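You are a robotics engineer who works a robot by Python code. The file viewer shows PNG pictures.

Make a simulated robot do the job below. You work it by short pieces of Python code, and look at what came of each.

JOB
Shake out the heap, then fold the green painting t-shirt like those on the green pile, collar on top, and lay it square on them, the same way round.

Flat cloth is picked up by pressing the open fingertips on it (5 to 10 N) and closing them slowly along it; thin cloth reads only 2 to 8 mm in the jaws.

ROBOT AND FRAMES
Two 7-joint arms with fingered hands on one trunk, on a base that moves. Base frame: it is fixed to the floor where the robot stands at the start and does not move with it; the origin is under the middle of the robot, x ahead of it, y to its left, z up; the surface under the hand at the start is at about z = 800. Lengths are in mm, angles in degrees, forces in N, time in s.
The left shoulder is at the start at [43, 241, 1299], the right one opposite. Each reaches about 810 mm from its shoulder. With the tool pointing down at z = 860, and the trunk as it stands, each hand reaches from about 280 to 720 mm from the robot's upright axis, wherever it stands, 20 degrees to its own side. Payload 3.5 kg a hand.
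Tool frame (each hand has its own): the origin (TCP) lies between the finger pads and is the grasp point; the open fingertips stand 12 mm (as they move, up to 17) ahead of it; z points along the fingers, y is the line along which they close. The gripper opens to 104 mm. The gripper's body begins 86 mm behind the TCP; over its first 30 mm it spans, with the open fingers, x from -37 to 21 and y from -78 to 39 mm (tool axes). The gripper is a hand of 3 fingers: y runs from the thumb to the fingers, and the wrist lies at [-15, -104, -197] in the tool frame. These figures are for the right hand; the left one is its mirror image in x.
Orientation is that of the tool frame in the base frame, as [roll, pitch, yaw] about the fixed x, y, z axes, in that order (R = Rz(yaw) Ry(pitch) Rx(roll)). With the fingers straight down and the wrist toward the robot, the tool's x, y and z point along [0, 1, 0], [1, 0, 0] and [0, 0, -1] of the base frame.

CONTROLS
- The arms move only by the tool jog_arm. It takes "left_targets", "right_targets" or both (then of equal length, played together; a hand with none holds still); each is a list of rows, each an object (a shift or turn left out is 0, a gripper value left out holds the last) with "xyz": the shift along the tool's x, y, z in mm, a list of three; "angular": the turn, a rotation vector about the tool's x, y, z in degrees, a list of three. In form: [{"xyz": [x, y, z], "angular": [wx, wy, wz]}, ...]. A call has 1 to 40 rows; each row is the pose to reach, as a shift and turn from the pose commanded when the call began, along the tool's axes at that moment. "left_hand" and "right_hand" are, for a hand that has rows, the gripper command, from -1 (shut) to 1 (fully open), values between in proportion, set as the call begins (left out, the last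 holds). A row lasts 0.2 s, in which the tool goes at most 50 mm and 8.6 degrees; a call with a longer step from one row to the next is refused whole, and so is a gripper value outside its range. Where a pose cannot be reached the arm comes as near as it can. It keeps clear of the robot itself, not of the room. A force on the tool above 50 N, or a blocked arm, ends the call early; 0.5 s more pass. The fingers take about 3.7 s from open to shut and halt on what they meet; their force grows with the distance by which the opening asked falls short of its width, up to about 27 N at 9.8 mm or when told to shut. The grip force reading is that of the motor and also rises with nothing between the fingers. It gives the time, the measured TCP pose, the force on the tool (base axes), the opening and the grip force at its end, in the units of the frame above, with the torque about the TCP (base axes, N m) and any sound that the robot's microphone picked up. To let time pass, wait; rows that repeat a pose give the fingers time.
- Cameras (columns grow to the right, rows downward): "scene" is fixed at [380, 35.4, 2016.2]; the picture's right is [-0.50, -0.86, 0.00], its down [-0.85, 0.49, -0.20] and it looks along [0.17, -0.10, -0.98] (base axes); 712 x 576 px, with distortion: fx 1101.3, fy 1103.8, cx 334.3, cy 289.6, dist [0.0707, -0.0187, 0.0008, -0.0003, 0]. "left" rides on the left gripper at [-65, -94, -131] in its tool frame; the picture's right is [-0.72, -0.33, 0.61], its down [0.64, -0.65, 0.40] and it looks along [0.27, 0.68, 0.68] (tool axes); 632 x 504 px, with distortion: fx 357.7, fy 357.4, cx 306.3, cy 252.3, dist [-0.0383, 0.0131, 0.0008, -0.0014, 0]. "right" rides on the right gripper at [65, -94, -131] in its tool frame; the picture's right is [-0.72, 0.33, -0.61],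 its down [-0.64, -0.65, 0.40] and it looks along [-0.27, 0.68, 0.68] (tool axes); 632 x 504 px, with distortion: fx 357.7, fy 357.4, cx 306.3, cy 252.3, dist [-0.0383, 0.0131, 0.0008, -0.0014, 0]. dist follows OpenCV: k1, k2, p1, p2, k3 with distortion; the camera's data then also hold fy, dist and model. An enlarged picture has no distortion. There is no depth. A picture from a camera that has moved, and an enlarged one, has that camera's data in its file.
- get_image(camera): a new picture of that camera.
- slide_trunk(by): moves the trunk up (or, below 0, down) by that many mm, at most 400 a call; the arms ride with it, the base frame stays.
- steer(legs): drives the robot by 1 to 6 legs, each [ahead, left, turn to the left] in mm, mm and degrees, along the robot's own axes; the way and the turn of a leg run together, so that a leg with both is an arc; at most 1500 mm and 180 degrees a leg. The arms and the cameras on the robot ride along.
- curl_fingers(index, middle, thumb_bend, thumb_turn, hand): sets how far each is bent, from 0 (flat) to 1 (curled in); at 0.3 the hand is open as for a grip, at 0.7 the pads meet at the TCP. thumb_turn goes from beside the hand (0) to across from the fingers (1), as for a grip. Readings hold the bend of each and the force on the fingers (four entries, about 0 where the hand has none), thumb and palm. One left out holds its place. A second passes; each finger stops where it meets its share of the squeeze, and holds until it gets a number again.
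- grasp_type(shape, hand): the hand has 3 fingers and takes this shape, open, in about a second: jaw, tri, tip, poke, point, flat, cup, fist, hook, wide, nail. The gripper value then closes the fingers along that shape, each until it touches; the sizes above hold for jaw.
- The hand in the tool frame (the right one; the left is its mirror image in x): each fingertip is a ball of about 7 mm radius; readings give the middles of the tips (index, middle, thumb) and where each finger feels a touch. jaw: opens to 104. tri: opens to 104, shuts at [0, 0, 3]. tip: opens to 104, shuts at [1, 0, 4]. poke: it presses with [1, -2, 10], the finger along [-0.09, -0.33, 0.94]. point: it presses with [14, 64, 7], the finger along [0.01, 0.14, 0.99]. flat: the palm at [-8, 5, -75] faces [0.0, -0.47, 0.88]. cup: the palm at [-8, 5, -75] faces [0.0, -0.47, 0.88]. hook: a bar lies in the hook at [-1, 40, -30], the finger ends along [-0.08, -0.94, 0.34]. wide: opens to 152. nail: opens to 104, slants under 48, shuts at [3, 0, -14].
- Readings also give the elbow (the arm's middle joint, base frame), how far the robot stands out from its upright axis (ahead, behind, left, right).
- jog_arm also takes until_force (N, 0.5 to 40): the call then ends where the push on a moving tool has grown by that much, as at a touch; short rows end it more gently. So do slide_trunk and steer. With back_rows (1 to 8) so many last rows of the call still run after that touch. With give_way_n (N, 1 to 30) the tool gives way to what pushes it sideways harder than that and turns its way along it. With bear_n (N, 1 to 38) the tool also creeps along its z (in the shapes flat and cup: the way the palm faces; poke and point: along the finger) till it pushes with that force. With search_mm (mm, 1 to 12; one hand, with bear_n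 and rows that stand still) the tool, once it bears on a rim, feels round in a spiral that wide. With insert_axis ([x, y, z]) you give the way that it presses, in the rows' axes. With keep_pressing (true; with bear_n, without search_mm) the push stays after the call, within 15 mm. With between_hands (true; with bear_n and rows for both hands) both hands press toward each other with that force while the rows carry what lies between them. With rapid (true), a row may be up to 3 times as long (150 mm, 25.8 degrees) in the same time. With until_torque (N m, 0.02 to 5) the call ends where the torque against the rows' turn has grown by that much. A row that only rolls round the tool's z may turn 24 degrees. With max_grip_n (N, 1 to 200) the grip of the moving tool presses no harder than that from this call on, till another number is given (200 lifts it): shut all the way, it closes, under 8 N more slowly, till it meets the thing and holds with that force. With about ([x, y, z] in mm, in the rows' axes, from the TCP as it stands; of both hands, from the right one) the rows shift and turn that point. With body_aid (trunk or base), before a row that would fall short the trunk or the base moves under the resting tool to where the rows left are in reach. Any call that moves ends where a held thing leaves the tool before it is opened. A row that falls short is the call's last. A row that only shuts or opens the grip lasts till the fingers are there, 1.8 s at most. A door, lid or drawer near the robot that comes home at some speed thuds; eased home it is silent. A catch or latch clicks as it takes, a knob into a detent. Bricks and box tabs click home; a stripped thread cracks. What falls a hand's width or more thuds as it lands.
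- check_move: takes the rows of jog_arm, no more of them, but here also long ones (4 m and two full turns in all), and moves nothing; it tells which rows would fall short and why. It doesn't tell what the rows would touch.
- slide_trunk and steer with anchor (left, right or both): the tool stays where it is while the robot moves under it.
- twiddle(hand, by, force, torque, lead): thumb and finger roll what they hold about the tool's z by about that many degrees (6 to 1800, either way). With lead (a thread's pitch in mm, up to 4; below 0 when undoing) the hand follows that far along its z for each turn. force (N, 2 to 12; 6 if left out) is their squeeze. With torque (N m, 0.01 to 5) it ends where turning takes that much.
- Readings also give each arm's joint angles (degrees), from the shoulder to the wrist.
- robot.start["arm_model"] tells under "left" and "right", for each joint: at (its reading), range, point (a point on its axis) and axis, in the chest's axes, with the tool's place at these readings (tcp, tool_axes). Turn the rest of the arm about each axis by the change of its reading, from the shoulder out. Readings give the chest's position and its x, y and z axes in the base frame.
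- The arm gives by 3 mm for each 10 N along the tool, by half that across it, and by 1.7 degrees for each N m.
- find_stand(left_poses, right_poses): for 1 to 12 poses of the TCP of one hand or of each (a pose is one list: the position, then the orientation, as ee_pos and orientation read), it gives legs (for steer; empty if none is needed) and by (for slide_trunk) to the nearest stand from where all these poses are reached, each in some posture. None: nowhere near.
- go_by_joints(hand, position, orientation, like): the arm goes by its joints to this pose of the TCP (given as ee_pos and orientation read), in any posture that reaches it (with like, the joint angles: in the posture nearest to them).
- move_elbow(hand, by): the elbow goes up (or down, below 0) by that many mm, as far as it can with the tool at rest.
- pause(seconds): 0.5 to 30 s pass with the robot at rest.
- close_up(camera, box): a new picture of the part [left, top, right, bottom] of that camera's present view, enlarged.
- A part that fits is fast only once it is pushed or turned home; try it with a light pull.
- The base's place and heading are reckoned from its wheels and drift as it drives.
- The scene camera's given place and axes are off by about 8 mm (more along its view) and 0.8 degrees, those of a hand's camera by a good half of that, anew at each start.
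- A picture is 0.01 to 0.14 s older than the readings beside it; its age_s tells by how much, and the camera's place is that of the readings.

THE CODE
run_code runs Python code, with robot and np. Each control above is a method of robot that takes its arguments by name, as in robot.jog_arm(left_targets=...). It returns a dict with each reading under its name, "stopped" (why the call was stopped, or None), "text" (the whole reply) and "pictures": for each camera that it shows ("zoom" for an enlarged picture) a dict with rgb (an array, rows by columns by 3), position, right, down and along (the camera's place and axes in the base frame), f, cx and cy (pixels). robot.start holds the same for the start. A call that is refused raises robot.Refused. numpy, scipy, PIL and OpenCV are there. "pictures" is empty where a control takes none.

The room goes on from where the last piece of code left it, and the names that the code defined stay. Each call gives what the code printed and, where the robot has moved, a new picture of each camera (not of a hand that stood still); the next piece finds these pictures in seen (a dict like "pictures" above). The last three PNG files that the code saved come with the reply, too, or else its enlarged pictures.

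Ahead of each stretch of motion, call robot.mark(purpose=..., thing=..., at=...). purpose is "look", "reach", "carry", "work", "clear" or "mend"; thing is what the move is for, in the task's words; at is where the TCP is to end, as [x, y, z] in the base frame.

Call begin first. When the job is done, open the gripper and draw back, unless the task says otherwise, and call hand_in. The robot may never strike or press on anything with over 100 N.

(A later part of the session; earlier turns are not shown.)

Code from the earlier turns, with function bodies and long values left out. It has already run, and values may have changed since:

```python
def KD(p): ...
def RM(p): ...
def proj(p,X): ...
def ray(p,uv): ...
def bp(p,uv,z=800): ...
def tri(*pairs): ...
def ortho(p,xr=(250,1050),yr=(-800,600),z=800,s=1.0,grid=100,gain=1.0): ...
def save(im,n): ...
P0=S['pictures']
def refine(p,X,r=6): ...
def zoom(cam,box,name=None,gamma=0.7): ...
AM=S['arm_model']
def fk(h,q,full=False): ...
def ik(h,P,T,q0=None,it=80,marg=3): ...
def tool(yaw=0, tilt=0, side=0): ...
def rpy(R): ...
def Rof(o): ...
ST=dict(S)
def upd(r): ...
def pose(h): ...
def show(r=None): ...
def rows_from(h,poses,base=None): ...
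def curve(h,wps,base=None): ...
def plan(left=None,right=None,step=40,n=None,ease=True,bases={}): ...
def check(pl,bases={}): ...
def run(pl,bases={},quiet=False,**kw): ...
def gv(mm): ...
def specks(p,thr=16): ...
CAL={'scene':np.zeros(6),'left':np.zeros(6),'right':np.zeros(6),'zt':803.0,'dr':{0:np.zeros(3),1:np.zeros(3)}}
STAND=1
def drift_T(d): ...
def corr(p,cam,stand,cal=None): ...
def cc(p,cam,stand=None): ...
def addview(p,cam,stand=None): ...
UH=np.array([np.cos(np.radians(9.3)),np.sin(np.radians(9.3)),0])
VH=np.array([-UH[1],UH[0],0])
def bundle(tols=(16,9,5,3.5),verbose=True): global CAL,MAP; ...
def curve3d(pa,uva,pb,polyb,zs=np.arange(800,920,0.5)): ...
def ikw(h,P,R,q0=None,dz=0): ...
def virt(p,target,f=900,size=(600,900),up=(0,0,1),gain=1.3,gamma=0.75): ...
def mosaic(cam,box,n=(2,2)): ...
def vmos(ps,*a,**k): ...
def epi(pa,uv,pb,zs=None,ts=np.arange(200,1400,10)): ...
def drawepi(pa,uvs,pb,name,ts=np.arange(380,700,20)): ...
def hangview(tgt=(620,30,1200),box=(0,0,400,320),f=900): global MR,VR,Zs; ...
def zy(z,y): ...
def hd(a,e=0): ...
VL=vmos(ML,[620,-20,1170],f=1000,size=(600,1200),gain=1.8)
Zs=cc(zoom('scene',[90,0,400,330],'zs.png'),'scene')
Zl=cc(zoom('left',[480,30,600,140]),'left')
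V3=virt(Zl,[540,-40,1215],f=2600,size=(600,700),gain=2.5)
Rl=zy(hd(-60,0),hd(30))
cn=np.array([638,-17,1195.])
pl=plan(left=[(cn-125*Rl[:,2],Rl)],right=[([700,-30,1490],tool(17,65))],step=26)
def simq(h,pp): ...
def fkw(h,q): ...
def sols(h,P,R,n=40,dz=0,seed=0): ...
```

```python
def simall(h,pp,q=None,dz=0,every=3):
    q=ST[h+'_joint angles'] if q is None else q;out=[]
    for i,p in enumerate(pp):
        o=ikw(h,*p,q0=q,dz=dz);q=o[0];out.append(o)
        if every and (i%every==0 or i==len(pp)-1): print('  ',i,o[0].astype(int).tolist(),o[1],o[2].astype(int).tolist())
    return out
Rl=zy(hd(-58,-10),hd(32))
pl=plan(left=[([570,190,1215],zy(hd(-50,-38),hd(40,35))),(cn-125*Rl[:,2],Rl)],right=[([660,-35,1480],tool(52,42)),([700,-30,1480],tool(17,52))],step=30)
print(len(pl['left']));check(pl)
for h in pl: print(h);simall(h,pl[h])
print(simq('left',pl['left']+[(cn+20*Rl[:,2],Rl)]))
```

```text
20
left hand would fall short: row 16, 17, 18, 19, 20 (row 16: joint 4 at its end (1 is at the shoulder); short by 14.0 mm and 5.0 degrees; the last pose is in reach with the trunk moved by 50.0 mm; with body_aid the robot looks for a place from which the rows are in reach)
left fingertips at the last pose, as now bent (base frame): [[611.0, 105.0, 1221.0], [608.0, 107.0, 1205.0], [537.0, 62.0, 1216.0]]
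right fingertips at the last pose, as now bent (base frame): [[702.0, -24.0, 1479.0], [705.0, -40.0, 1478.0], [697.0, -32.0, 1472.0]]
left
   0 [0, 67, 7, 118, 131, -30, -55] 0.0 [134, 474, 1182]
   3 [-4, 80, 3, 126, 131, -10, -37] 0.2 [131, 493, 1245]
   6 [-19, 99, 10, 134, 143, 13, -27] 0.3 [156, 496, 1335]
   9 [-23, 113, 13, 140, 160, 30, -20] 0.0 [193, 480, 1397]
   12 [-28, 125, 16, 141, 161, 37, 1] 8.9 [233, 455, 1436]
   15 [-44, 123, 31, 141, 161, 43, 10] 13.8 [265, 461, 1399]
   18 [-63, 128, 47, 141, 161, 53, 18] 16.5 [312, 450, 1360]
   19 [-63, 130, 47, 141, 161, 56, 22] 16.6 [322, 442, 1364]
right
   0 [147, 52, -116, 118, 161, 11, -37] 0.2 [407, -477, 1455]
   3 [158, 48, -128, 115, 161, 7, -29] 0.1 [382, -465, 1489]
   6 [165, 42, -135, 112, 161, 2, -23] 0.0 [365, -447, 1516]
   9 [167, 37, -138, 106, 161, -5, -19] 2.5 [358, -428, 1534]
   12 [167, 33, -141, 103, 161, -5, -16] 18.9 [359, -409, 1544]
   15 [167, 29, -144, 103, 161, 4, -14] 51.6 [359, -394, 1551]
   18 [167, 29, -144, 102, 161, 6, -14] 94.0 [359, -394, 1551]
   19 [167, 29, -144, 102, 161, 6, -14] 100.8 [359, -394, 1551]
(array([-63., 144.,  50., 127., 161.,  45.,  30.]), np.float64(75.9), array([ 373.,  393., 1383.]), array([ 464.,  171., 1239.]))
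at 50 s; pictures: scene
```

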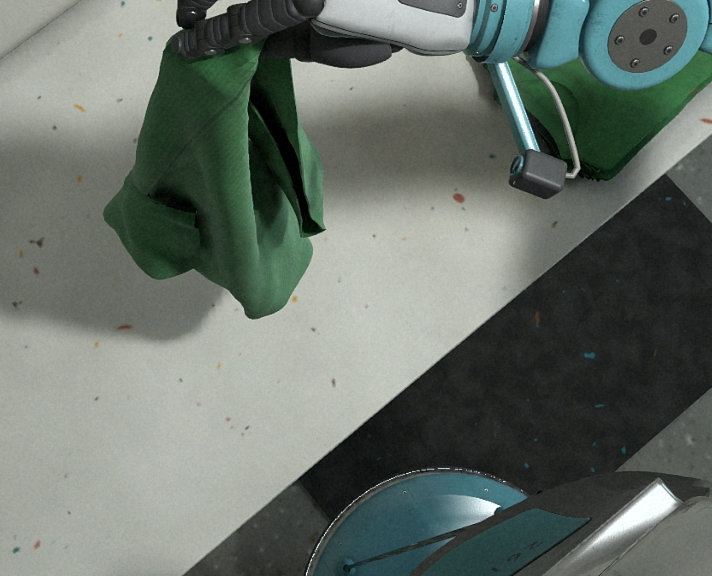

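```python
def jpath(h,q1,q0=None,n=8):
    q0=np.array(ST[h+'_joint angles'] if q0 is None else q0)
    for s in np.linspace(0,1,n+1):
        p,R=fkw(h,q0+(np.array(q1)-q0)*s);print('  ',p.round(0),'z',R[:,2].round(2),'y',R[:,1].round(2))
PR=np.array([730,-50,1480.]);RR_=tool(17,65)
oR=ikw('right',PR,RR_,[90,22,-48,117,7,-85,53]);print(oR);jpath('right',oR[0])
cn=PR+[-62,13,-300]
Rl=zy(hd(-58,-5),hd(32))
oL=ikw('left',cn-115*Rl[:,2],Rl,[15,25,-30,130,0,-40,110]);print(oL);jpath('left',oL[0])
print(ikw('left',cn+20*Rl[:,2],Rl,oL[0]))
```

```text
(array([ 88.,  26., -47., 115.,   8., -78.,  52.]), np.float64(0.0), array([ 534., -343., 1288.]), array([ 521., -130., 1469.]))
   [ 624.  -24. 1489.] z [ 0.42  0.8  -0.43] y [0.2  0.38 0.9 ]
   [ 578.   17. 1455.] z [ 0.3   0.79 -0.54] y [0.04 0.55 0.83]
   [ 553.   38. 1417.] z [ 0.26  0.71 -0.66] y [-0.09  0.69  0.72]
   [ 553.   48. 1387.] z [ 0.32  0.61 -0.73] y [-0.14  0.79  0.6 ]
   [ 574.   53. 1376.] z [ 0.43  0.52 -0.74] y [-0.11  0.84  0.53]
   [ 609.   53. 1385.] z [ 0.56  0.45 -0.69] y [-0.    0.84  0.54]
   [ 650.   40. 1413.] z [ 0.69  0.4  -0.61] y [0.15 0.74 0.65]
   [ 692.    8. 1450.] z [ 0.79  0.34 -0.51] y [0.3  0.51 0.81]
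   [ 728.  -50. 1481.] z [ 0.87  0.26 -0.42] y [0.4  0.13 0.91]
(array([ 19.,  24., -31., 135.,   6., -48., 111.]), np.float64(0.1), array([ 237.,  321., 1034.]), array([ 414.,  172., 1192.]))
   [ 560.  280. 1190.] z [ 0.57 -0.52 -0.64] y [ 0.48 -0.42  0.77]
   [ 555.  250. 1153.] z [ 0.44 -0.58 -0.69] y [ 0.63 -0.35  0.7 ]
   [ 554.  220. 1125.] z [ 0.34 -0.63 -0.7 ] y [ 0.76 -0.26  0.6 ]
   [ 557.  189. 1107.] z [ 0.27 -0.68 -0.68] y [ 0.86 -0.15  0.49]
   [ 564.  158. 1099.] z [ 0.25 -0.73 -0.64] y [ 0.92 -0.02  0.38]
   [ 576.  129. 1104.] z [ 0.27 -0.78 -0.56] y [0.95 0.13 0.29]
   [ 589.  101. 1121.] z [ 0.34 -0.83 -0.45] y [0.94 0.28 0.2 ]
   [ 600.   78. 1152.] z [ 0.43 -0.85 -0.29] y [0.9  0.42 0.11]
   [ 606.   59. 1195.] z [ 0.53 -0.85 -0.08] y [0.85 0.53 0.01]
(array([ 28.,   2., -41., 112.,  -9., -46., 110.]), np.float64(0.4), array([ 302.,  209., 1032.]), array([ 485.,   59., 1180.]))
at 50 s; pictures: none, as the robot has not moved
```

```python
PR=np.array([725,-35,1480.]);cn=PR+[-62,13,-300]
Rl=zy(hd(-58,-8),hd(32))
oL=ikw('left',cn-120*Rl[:,2],Rl,[15,25,-30,130,0,-40,110]);print(oL)
q0=np.array(ST['left_joint angles'])
wl=[fkw('left',q0+(oL[0]-q0)*s) for s in (.25,.5,.75)]+[(cn-120*Rl[:,2],Rl)]
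wl=[(p+np.array(o),R) for (p,R),o in zip(wl,[(0,0,15),(0,0,25),(0,0,20),(0,0,0)])]
pl=plan(left=wl,right=[([670,-35,1480],tool(52,42)),(PR,tool(17,54))],step=30)
print(len(pl['left']));check(pl)
simall('left',pl['left'])
ext={'left':pl['left']+[(cn+20*Rl[:,2],Rl),([720,150,1350],tool(-30,60)),([800,100,1350],tool(-50,60)),([780,150,830],tool(-40,30))],'right':pl['right']+[pl['right'][-1],([680,-130,1350],tool(45,60)),([520,20,1350],tool(70,50)),([480,100,830],tool(80,10))]}
check(ext)
```

```text
(array([ 21.,  29., -29., 138.,  11., -52., 112.]), np.float64(0.2), array([ 239.,  346., 1048.]), array([ 407.,  191., 1209.]))
21
every row is in reach
left fingertips at the last pose, as now bent (base frame): [[638.0, 97.0, 1201.0], [636.0, 98.0, 1184.0], [564.0, 53.0, 1196.0]]
right fingertips at the last pose, as now bent (base frame): [[727.0, -29.0, 1480.0], [730.0, -46.0, 1478.0], [722.0, -37.0, 1472.0]]
   0 [1, 67, 6, 118, 131, -32, -56] 0.4 [135, 473, 1180]
   3 [7, 74, -9, 122, 129, -22, -41] 0.3 [144, 486, 1213]
   6 [30, 77, -37, 126, 110, -14, -7] 0.4 [168, 491, 1232]
   9 [37, 71, -44, 129, 67, -20, 48] 0.3 [194, 484, 1211]
   12 [28, 58, -34, 133, 44, -33, 76] 0.1 [211, 455, 1150]
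   15 [24, 45, -29, 135, 31, -44, 91] 0.1 [225, 412, 1097]
   18 [20, 31, -27, 137, 19, -50, 101] 0.0 [230, 356, 1051]
   20 [18, 25, -26, 138, 13, -53, 105] 0.4 [234, 326, 1035]
left hand would fall short: row 25 (row 25: the arm is stretched; short by 49.0 mm and 3.0 degrees; the last pose is in reach with the trunk moved by -100.0 mm; with body_aid the robot looks for a place from which the rows are in reach)
left fingertips at the last pose, as now bent (base frame): [[804.0, 120.0, 847.0], [814.0, 134.0, 846.0], [750.0, 173.0, 805.0]]
right fingertips at the last pose, as now bent (base frame): [[475.0, 104.0, 827.0], [491.0, 99.0, 826.0], [479.0, 94.0, 826.0]]
at 50 s; pictures: scene
```

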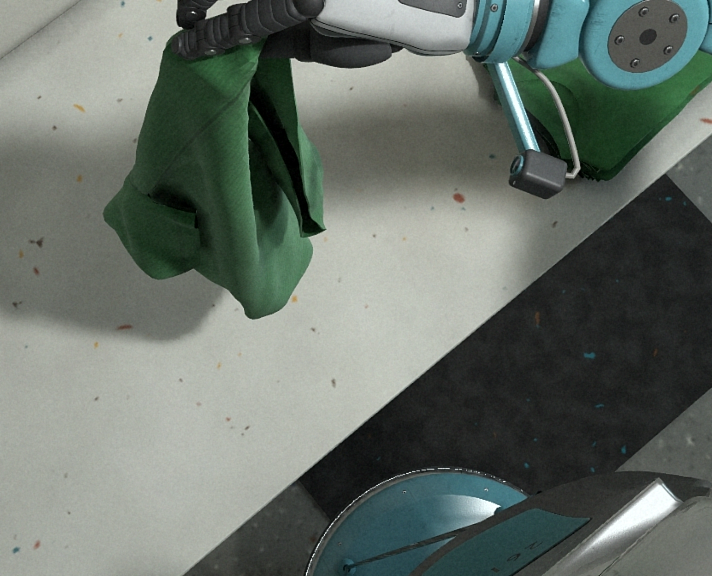

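```python
robot.mark(purpose='reach',thing='second hem corner of the green t-shirt',at=cn.round(0).tolist())
r=run(pl,left_hand=gv(60));print(ST['left_elbow'],ST['right_elbow'])
```

```text
left at [ 599.3   78.  1195.8] err [-0.7 -0.8 -0.9] rot err 0.4 F [2.0, 1.0, -1.3] open 60.5 grip 0.1 q [17.9, 24.3, -25.6, 137.8, 13.1, -53.8, 104.2]
right at [ 725.2  -35.9 1480.5] err [ 0.2 -0.9  0.5] rot err 0.4 F [-0.7, -1.4, -0.3] open 0.0 grip 26.6 q [147.5, 30.4, -113.1, 108.1, 41.0, -59.1, 95.7]
t 55.4 stopped None []
[233.0, 322.0, 1034.0] [428.0, -379.0, 1513.0]
at 56 s; pictures: scene, right, left
```

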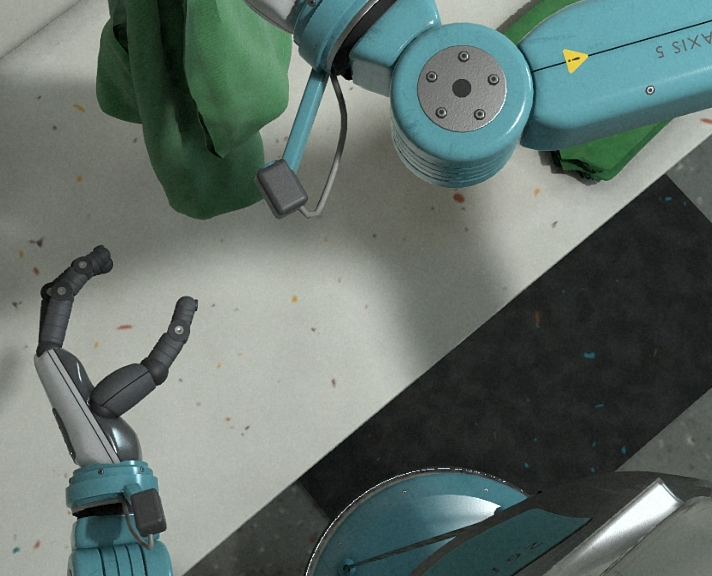

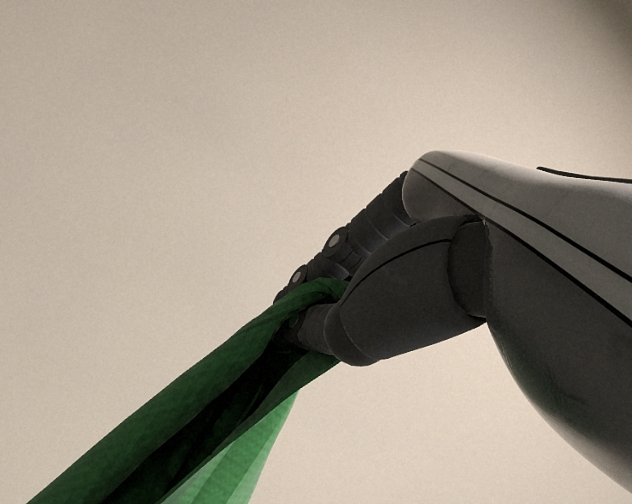

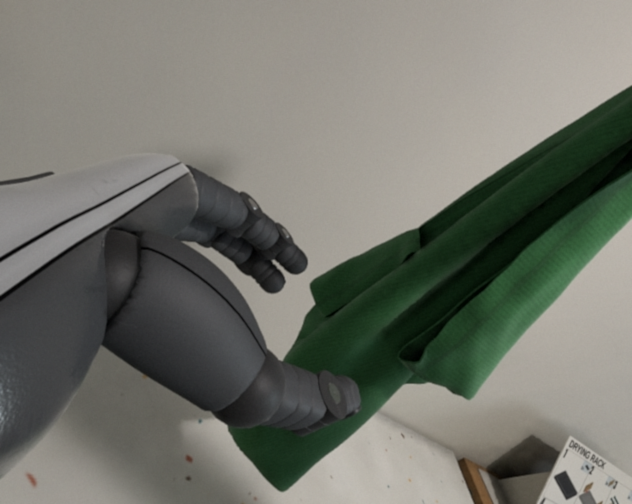

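```python
r=upd(robot.pause(seconds=3))
Zl=cc(zoom('left',[350,270,530,420]),'left');Zs2=cc(zoom('scene',[150,50,310,200],'zs2.png'),'scene')
V3=virt(Zl,[665,-22,1195],f=1700,size=(700,700),gain=2.6);save(V3['rgb'],'v3.png')
```

```text
at 59 s; pictures: scene, zs2.png, v3.png
```

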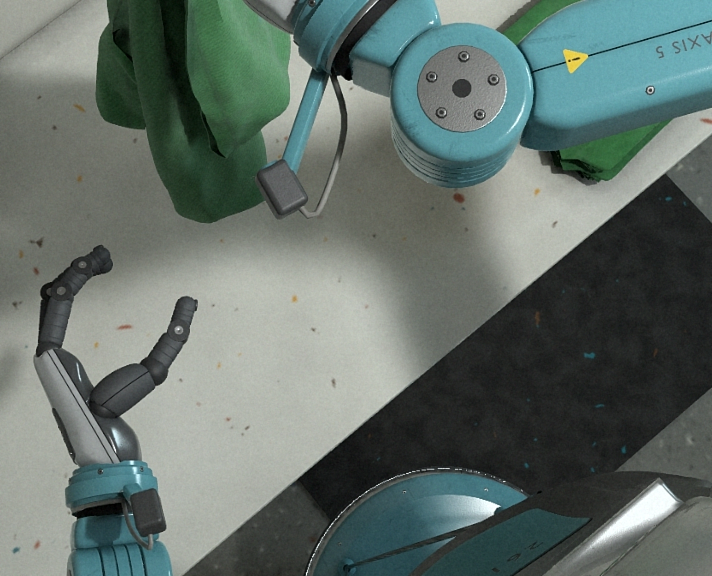

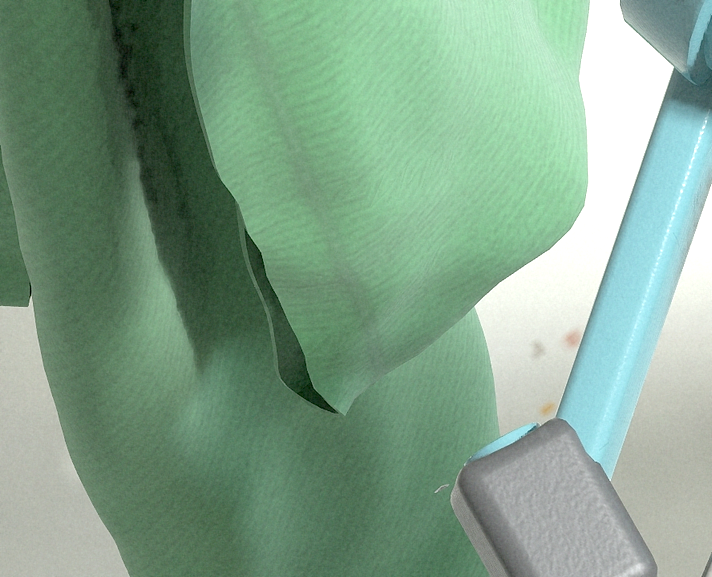

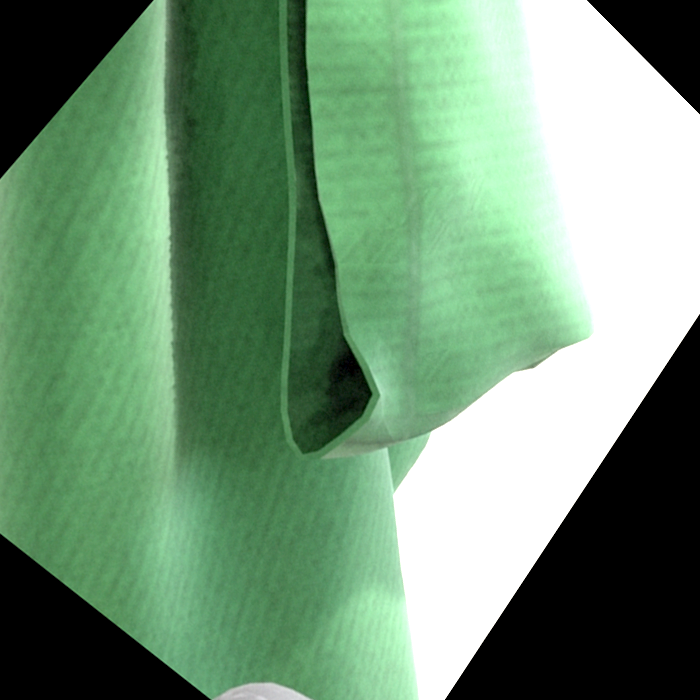

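```python
print('right tip',tri((V3,(378,397)),(Zs2,(345,415))))
print('bottom',tri((V3,(305,455)),(Zs2,(283,385))))
print('far',tri((V3,(590,335)),(Zs2,(578,220))))
Zs2['rgb']=(np.clip(Zs2['rgb']/255*1.3,0,1)**0.75*255).astype(np.uint8)
drawepi(V3,[(378,397),(305,455),(590,335),(440,428),(315,190),(290,190),(175,420),(100,400)],Zs2,'ep.png',ts=np.arange(230,420,5))
```

```text
right tip (array([ 664.2,  -27.3, 1186.1]), [0.2, 0.2])
bottom (array([ 679.6,  -21.4, 1172.8]), [1.6, 1.6])
far (array([ 680.1,  -90.3, 1180.5]), [0.1, 0.1])
at 59 s; pictures: ep.png
```

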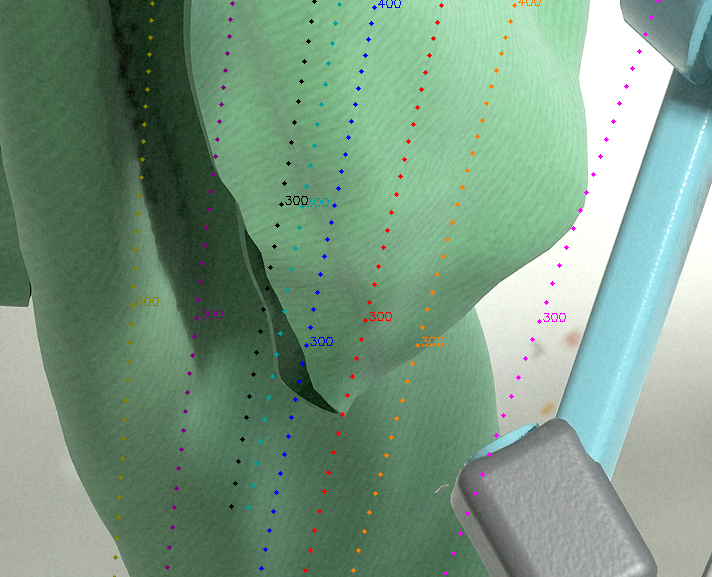

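```python
print(V3['position'])
for uv,t in [((175,420),290),((175,420),300),((100,400),300),((100,400),320),((315,190),290),((290,190),290),((290,190),300),((440,428),302)]:
    print(uv,t,(V3['position']+ray(V3,uv)[0]*t).round(0))
Zl2=cc(zoom('left',[280,150,632,504]),'left')
V4=virt(Zl2,[690,-10,1195],f=800,size=(700,700),gain=2.2);save(V4['rgb'],'v4.png')
Zs3=cc(zoom('scene',[80,0,340,240]),'scene')
im=ortho(Zs3,(620,830),(-130,100),z=1190,s=3.5,grid=20,gain=1.8);save(im,'o.png')
```

```text
[ 459.23753971  130.41276778 1279.65706556]
(175, 420) 290 [ 694.   -6. 1178.]
(175, 420) 300 [ 702.  -11. 1174.]
(100, 400) 300 [ 7.090e+02 -1.000e+00  1.178e+03]
(100, 400) 320 [ 726.   -9. 1171.]
(315, 190) 290 [ 690.  -33. 1215.]
(290, 190) 290 [ 692.  -30. 1215.]
(290, 190) 300 [ 700.  -35. 1213.]
(440, 428) 302 [ 676.  -50. 1172.]
at 59 s; pictures: v4.png, o.png
```

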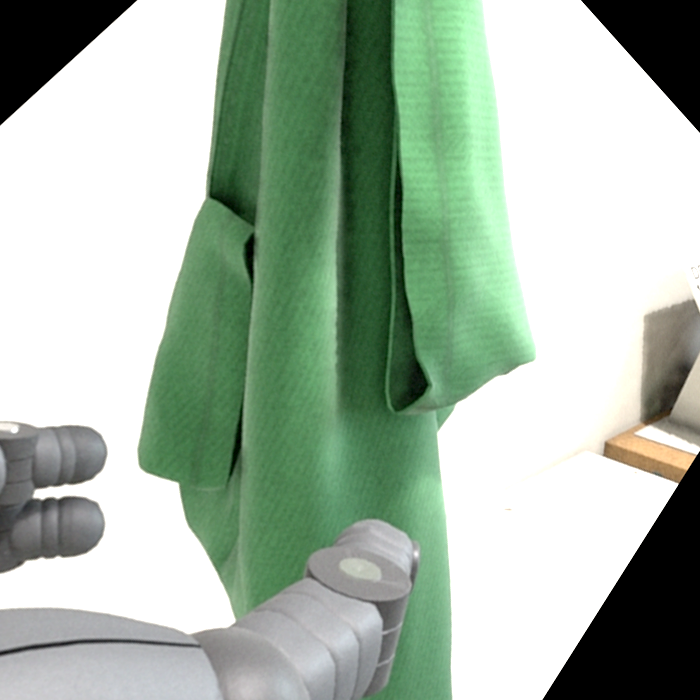

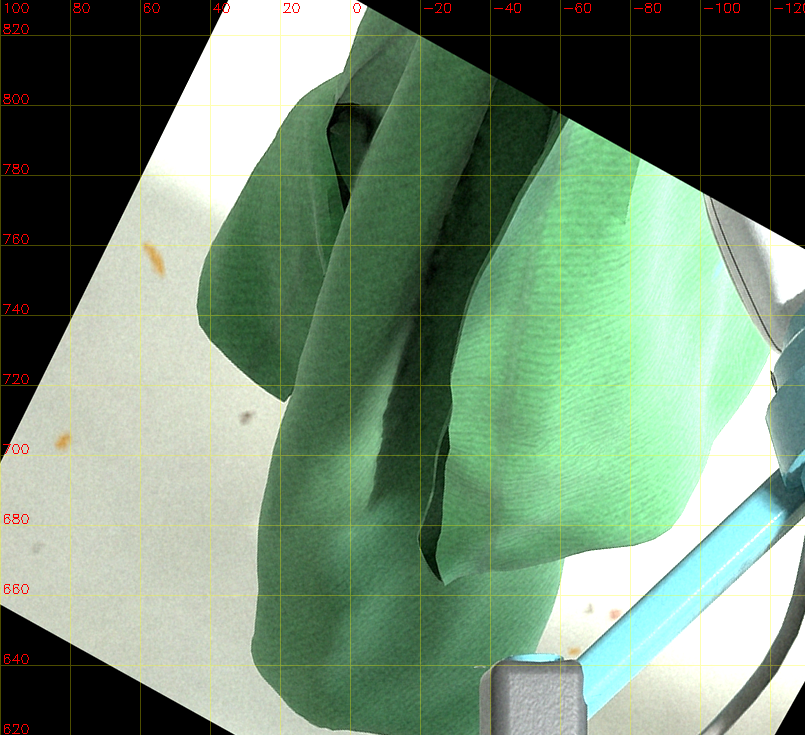

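```python
Rl2=zy(hd(-54,-6),[0.76,0.56,-0.30])
Ftip=np.array([697,-33,1187.])
G=Ftip-25*Rl2[:,1]-4*Rl2[:,2];print(G)
robot.mark(purpose='reach',thing='second hem corner of the green t-shirt',at=G.round(0).tolist())
pl=plan(left=[(G-55*hd(-62),Rl2),(G,Rl2)],step=20)
r=check(pl)
if 'every row' in r['text']:
    r=run(pl,left_hand=gv(36));print(ST['left_fingertips'])
    Zl=cc(zoom('left',[220,190,460,420],'zl.png'),'left');Zs2=cc(zoom('scene',[130,50,310,230],'zs2.png'),'scene')
```

```text
[ 675.84428677  -44.42872191 1194.92591404]
every row is in reach
left fingertips at the last pose, as now bent (base frame): [[707.0, -26.0, 1189.0], [702.0, -27.0, 1173.0], [648.0, -69.0, 1206.0]]
left at [ 675.2  -44.9 1195.2] err [-0.6 -0.5  0.3] rot err 0.4 F [2.1, 1.1, -0.9] open 37.4 grip 0.1 q [40.3, 6.2, -48.5, 116.3, -3.4, -68.4, 134.6]
t 61.6 stopped None []
[[-6.0, 24.9, 3.2], [11.4, 25.1, 3.5], [0.1, -26.3, 1.9]]
at 63 s; pictures: scene, left, zl.png, zs2.png
```

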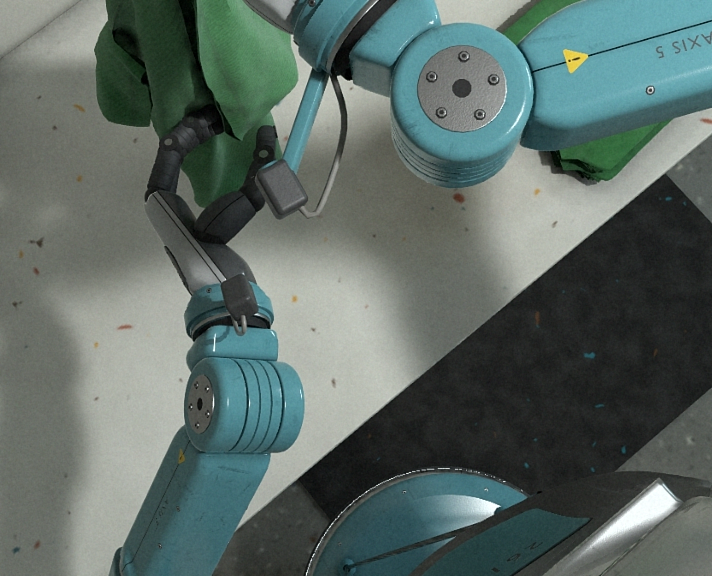

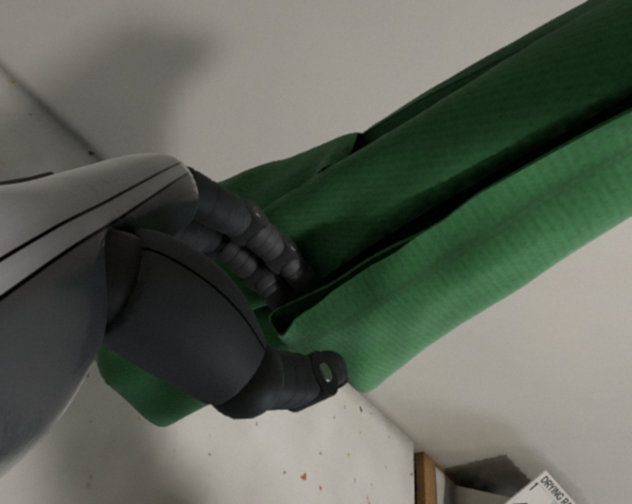

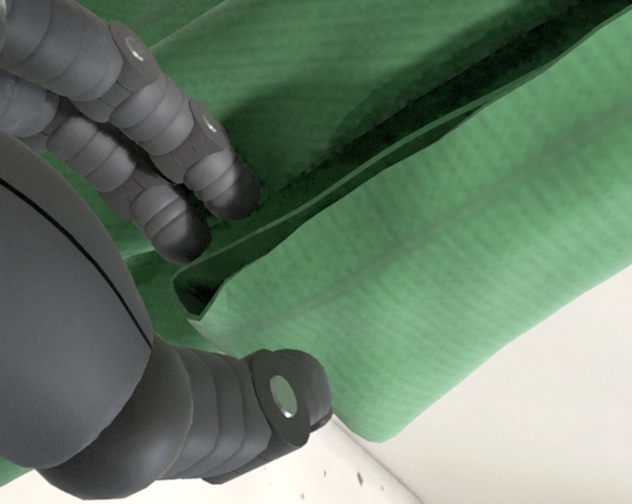

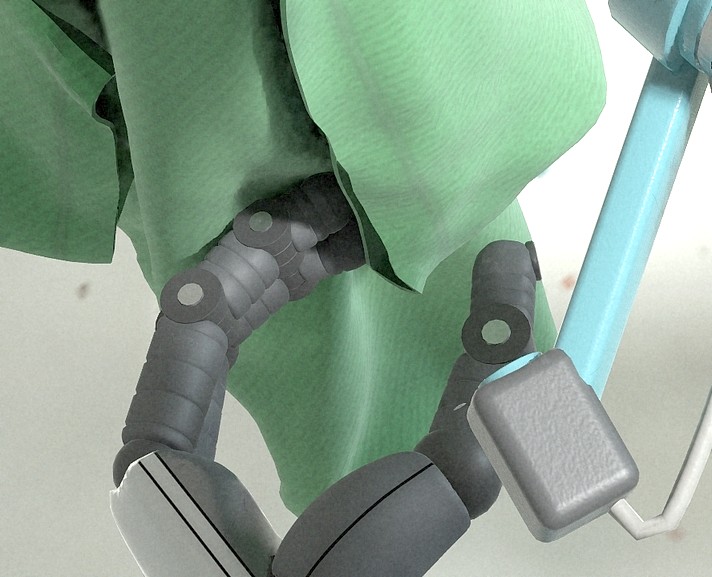

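```python
P,R=pose('left')
for a,b in [((193,320),(418,292)),((178,275),(372,265)),((380,440),(597,130))]:
    X,e=tri((Zl,a),(Zs2,b));print(X,e,(R.T@(X-P)).round(1))
c=curve3d(Zs2,[(365,255),(355,215),(340,180),(330,145)],Zl,[(178,275),(240,238),(300,208),(370,160),(450,115),(500,98)],zs=np.arange(1160,1260,0.5))
print(((c-P)@R).round(1))
```

```text
[ 673.1  -43.5 1180.8] [0.7, 0.7] [14.1  3.6 -0.9]
[ 687.9  -37.7 1172.5] [0.9, 0.9] [16.9 20.7  3.8]
[ 686.5 -100.8 1189.1] [0.3, 0.3] [  8.  -22.1  52.3]
(365, 255) [ 673.7  -32.6 1221. ] 0.2
(355, 215) [ 682.6  -34.9 1224. ] 0.1
(340, 180) [ 684.4  -34.2 1243.5] 0.3
(330, 145) [ 690.3  -35.6 1250.5] 2.4
[[-25.2  -1.8 -13.4]
 [-30.5   2.6  -6.6]
 [-49.6  -1.5  -8.1]
 [-57.9   0.1  -4.3]]
at 63 s; pictures: none, as the robot has not moved
```

```python
r=upd(robot.jog_arm(left_targets=[{'xyz':[-1,-4,10]},{'xyz':[-2,-8,19]}]))
Zl=cc(zoom('left',[220,190,460,420],'zl0.png'),'left')
r=upd(robot.jog_arm(left_targets=[{}],left_hand=-1))
print(ST['left_opening'],ST['left_finger_force'],ST['left_fingertips'])
Zl=cc(zoom('left',[220,190,460,420],'zl.png'),'left');Zs2=cc(zoom('scene',[130,30,310,210],'zs2.png'),'scene')
```

```text
0.0 27.1 [[-5.7, 2.1, 3.8], [10.8, -0.5, 3.7], [-0.7, -10.1, 3.5]]
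at 70 s; pictures: scene, left, zl0.png, zl.png, zs2.png
```

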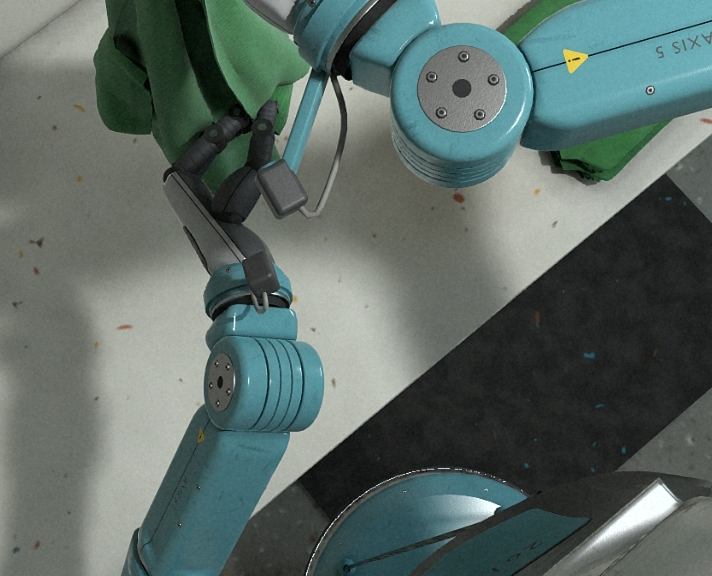

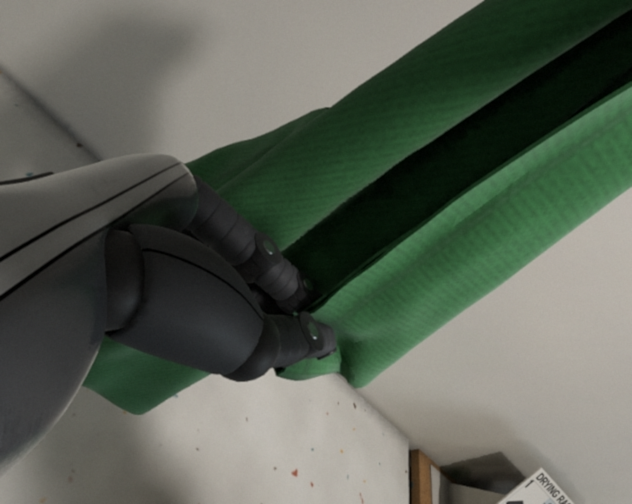

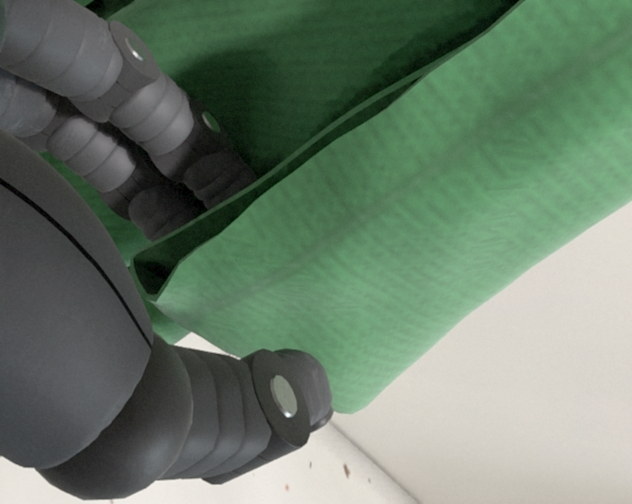

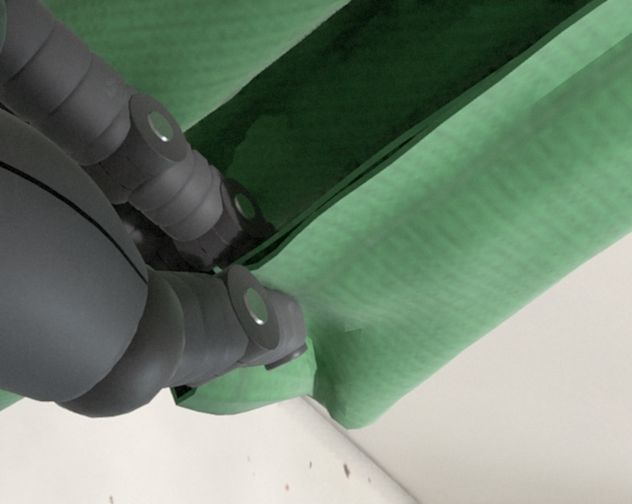

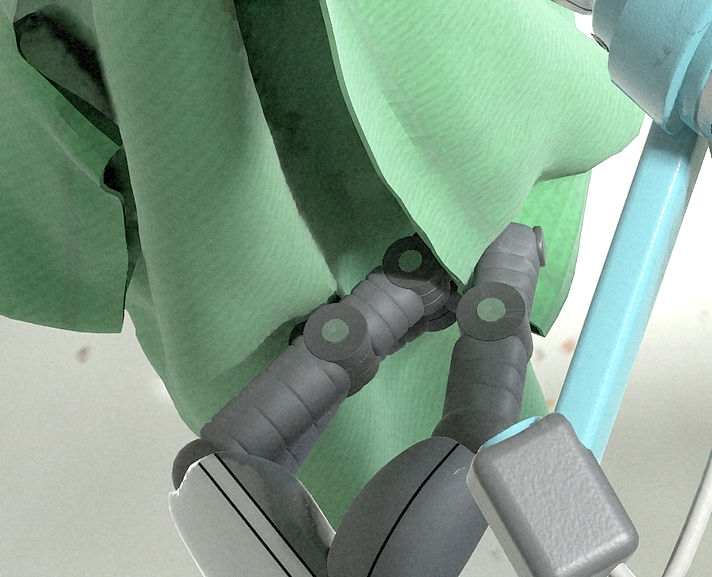

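```python
U0=432.
def uvw(u,v,z=None): 
    X=UH*(u+U0)+VH*v;X[2]=CAL['zt'] if z is None else z
    Rd,td=drift_T(CAL['dr'][STAND]);return Rd.T@(X-td)
def touv(X):
    Rd,td=drift_T(CAL['dr'][STAND]);X=np.asarray(X,float)@Rd.T+td
    return np.stack([X@UH-U0,X@VH,X[...,2]],-1)
sc=corr(P0['scene'],'scene',0)
e=bp(sc,[(190,569),(300,478),(490,320),(600,229),(700,145)],CAL['zt']);print((e@UH).round(1),(e@VH).round(0))
print('base',touv([151,-48,0]))
cL=np.array([668,160,1460.]);cR=np.array([715,-121,1460.])
pl=plan(left=[([640,10,1240],zy(hd(-45,-20),[0.7,0.6,0.3])),([640,110,1345],zy(hd(-30,-30),[0.62,0.1,0.75])),(cL,tool(-15,52))],
        right=[([722,-70,1475],tool(28,54)),([718,-105,1466],tool(42,54)),(cR,tool(55,54))],step=32)
print([int(np.linalg.norm(a[0]-b[0])) for a,b in zip(pl['left'],pl['right'])]);check(pl)
for h in pl: print(h);simall(h,pl[h],every=5)
```

```text
[433.2 434.4 438.  440.2 443.7] [ 124.  -26. -300. -466. -621.]
base [-292.1685843  -71.5371861    0.       ]
[285, 281, 277, 273, 270, 266, 262, 259, 256, 254, 252, 252, 252, 254, 257, 260, 264, 269, 278, 284]
every row is in reach
left fingertips at the last pose, as now bent (base frame): [[669.0, 152.0, 1460.0], [672.0, 169.0, 1457.0], [664.0, 159.0, 1450.0]]
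right fingertips at the last pose, as now bent (base frame): [[712.0, -113.0, 1460.0], [724.0, -125.0, 1458.0], [713.0, -123.0, 1451.0]]
left
   0 [42, 4, -50, 115, -6, -69, 133] 0.1 [356, 228, 1072]
   5 [47, 16, -55, 128, -10, -77, 119] 0.4 [362, 292, 1097]
   10 [59, 31, -54, 134, -1, -72, 102] 0.0 [363, 368, 1157]
   15 [76, 47, -53, 133, 19, -60, 80] 0.1 [339, 434, 1248]
   19 [100, 46, -56, 114, 47, -59, 50] 0.0 [345, 431, 1340]
right
   0 [147, 32, -113, 109, 41, -58, 95] 0.1 [428, -384, 1511]
   5 [146, 42, -113, 112, 39, -46, 90] 0.5 [422, -431, 1486]
   10 [146, 50, -115, 112, 42, -32, 82] 0.1 [412, -466, 1462]
   15 [150, 54, -123, 109, 53, -13, 69] 0.2 [396, -487, 1453]
   19 [161, 50, -144, 102, 48, 14, 79] 0.3 [376, -477, 1482]
at 71 s; pictures: scene
```

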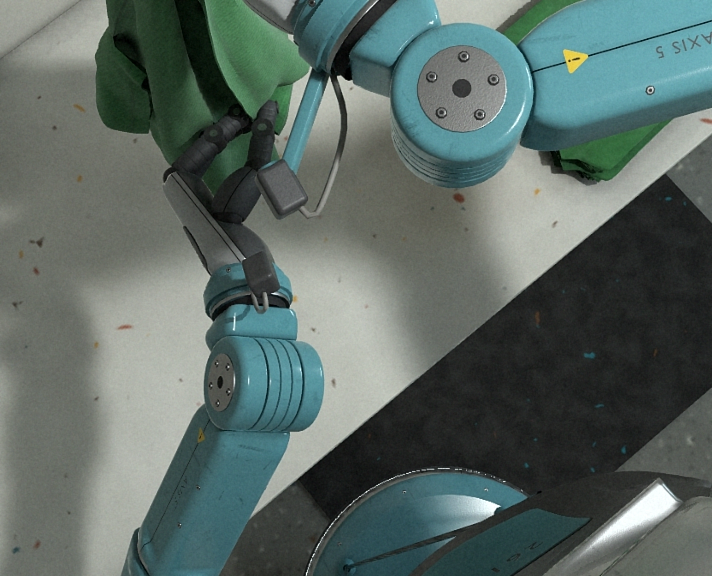

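```python
UH=hd(10.1);VH=hd(100.1);U0=float((e@UH).mean());print(U0,(e@UH).round(1))
robot.mark(purpose='work',thing='spread the green t-shirt between both hands',at=cL.tolist())
r=upd(robot.move_elbow(hand='right',by=-230));print(ST['right_joint angles'],ST['right_elbow'],ST['right_ee_pos'],r['stopped'])
pl=plan(left=[([640,10,1240],zy(hd(-45,-20),[0.7,0.6,0.3])),([640,110,1345],zy(hd(-30,-30),[0.62,0.1,0.75])),(cL,tool(-15,52))],
        right=[([722,-70,1475],tool(28,54)),([718,-105,1466],tool(40,53)),(cR,tool(50,52))],step=32)
r=check(pl)
if 'every row' in r['text']: r=run(pl)
```

```text
434.2651937160381 [434.9 434.  433.8 433.7 435. ]
[86.6, 12.4, -34.7, 108.0, 11.1, -89.9, 37.0] [541.0, -277.0, 1285.0] [725.2, -36.5, 1480.3] None
every row is in reach
left fingertips at the last pose, as now bent (base frame): [[669.0, 152.0, 1459.0], [672.0, 170.0, 1457.0], [664.0, 160.0, 1450.0]]
right fingertips at the last pose, as now bent (base frame): [[712.0, -113.0, 1460.0], [723.0, -126.0, 1458.0], [712.0, -122.0, 1452.0]]
left at [ 667.7  159.3 1460.6] err [-0.3 -0.7  0.6] rot err 0.2 F [1.8, -1.0, -2.4] open 0.0 grip 27.0 q [100.0, 45.9, -55.6, 114.5, 46.5, -59.8, 50.6]
right at [ 715.2 -119.8 1460.4] err [0.2 1.2 0.4] rot err 0.1 F [-1.5, 0.7, 0.2] open 0.0 grip 27.0 q [74.5, 29.0, -10.8, 104.5, 64.4, -72.1, 5.7]
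t 78.1 stopped None []
at 78 s; pictures: scene, right, left
```

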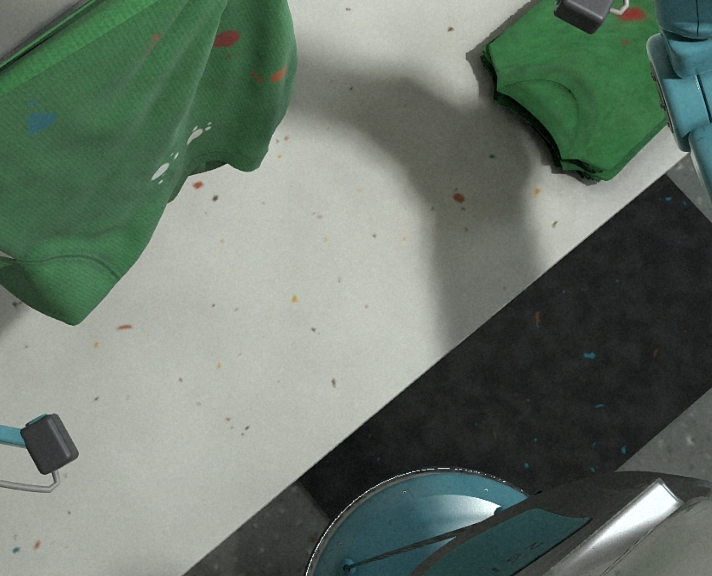

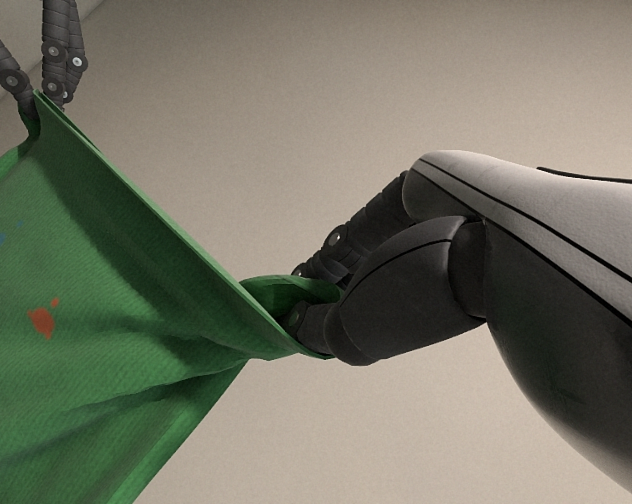

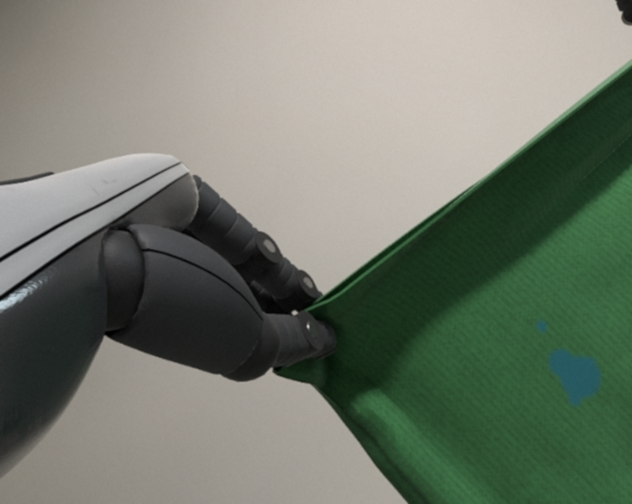

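```python
z1=zoom('scene',[0,0,420,340],'a.png');z2=zoom('scene',[290,420,712,576],'b.png');z3=zoom('right',[200,230,400,400],'c.png')
r=robot.check_move(left_targets=[{}]);print(ST['stands out'])
```

```text
[560.0, 240.0, 520.0, 450.0]
at 80 s; pictures: scene, a.png, b.png, c.png
```

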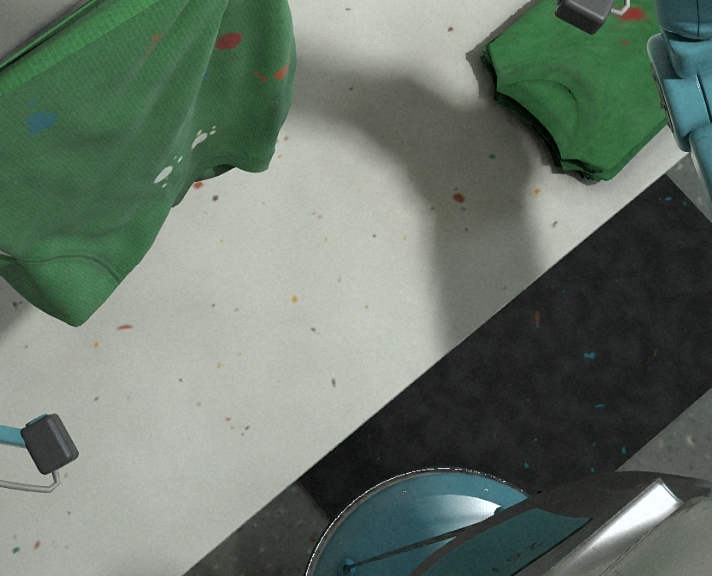

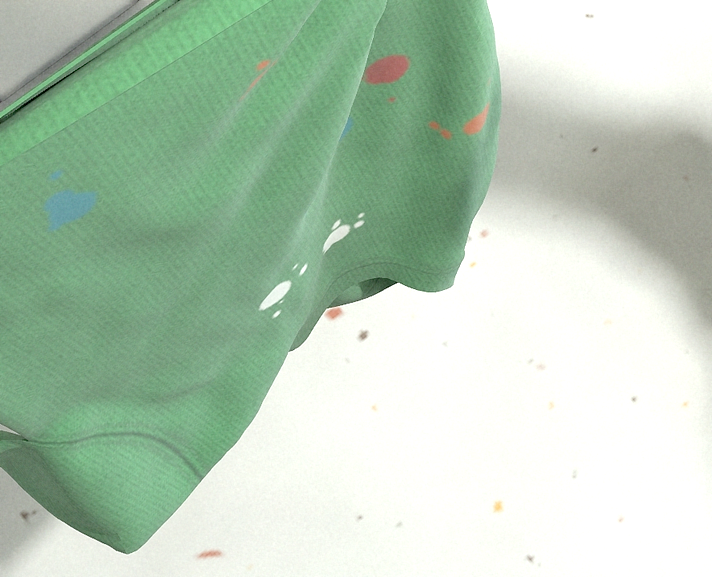

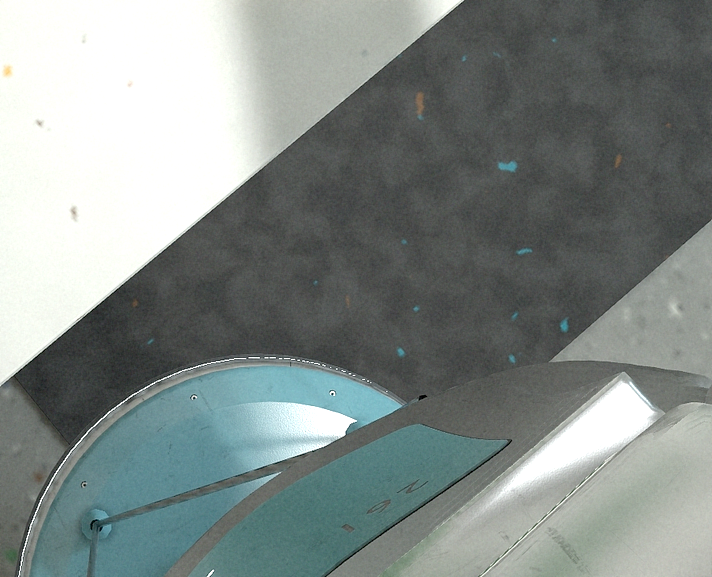

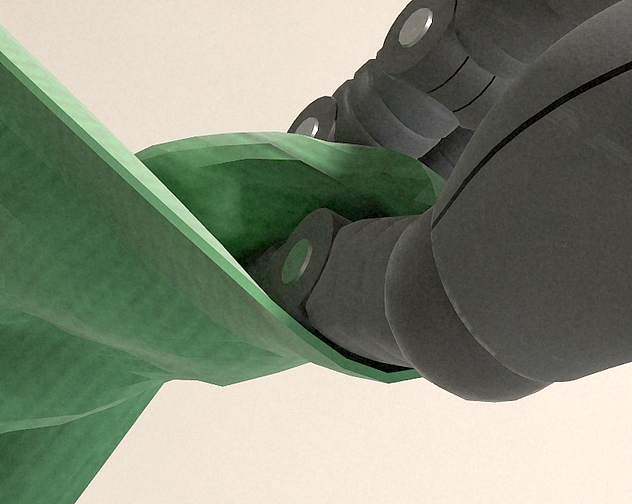

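```python
robot.mark(purpose='work',thing='turn the green t-shirt side-on over the table to shake and lay it',at=uvw(392,-290,1460).round(0).tolist())
r=upd(robot.steer(legs=[[52,-58,0.8]]));show()
STAND=2;CAL['dr'][2]=CAL['dr'][1].copy()
print(touv(list(ST['robot x, y, heading'][:2])+[0]),touv(ST['left_ee_pos']),touv(ST['right_ee_pos']))
```

```text
left [725.0, 119.2, 1460.5] [128.0, 0.1, 76.0] F [1.4, -0.8, -1.8] open 0.0 grip 27.0 q [99.9, 46.0, -55.6, 114.6, 46.4, -59.8, 50.8] elb [400.0, 385.0, 1340.0]
right [776.1, -159.8, 1460.7] [128.0, -0.1, 140.6] F [-1.4, 1.0, 0.5] open 0.0 grip 27.3 q [74.5, 29.1, -10.7, 104.7, 64.5, -72.1, 5.7] elb [584.0, -418.0, 1239.0]
t 81.9 stopped None base [217.2, -94.2, 10.4] chest [239.4, -91.8, 1300.9] [-395.0, 359.0]
[-238.65062966 -130.85102733    0.        ] [ 299.28201299  -12.40748813 1460.5       ] [ 299.29209314 -296.04847583 1460.7       ]
at 82 s; pictures: scene, right, left
```

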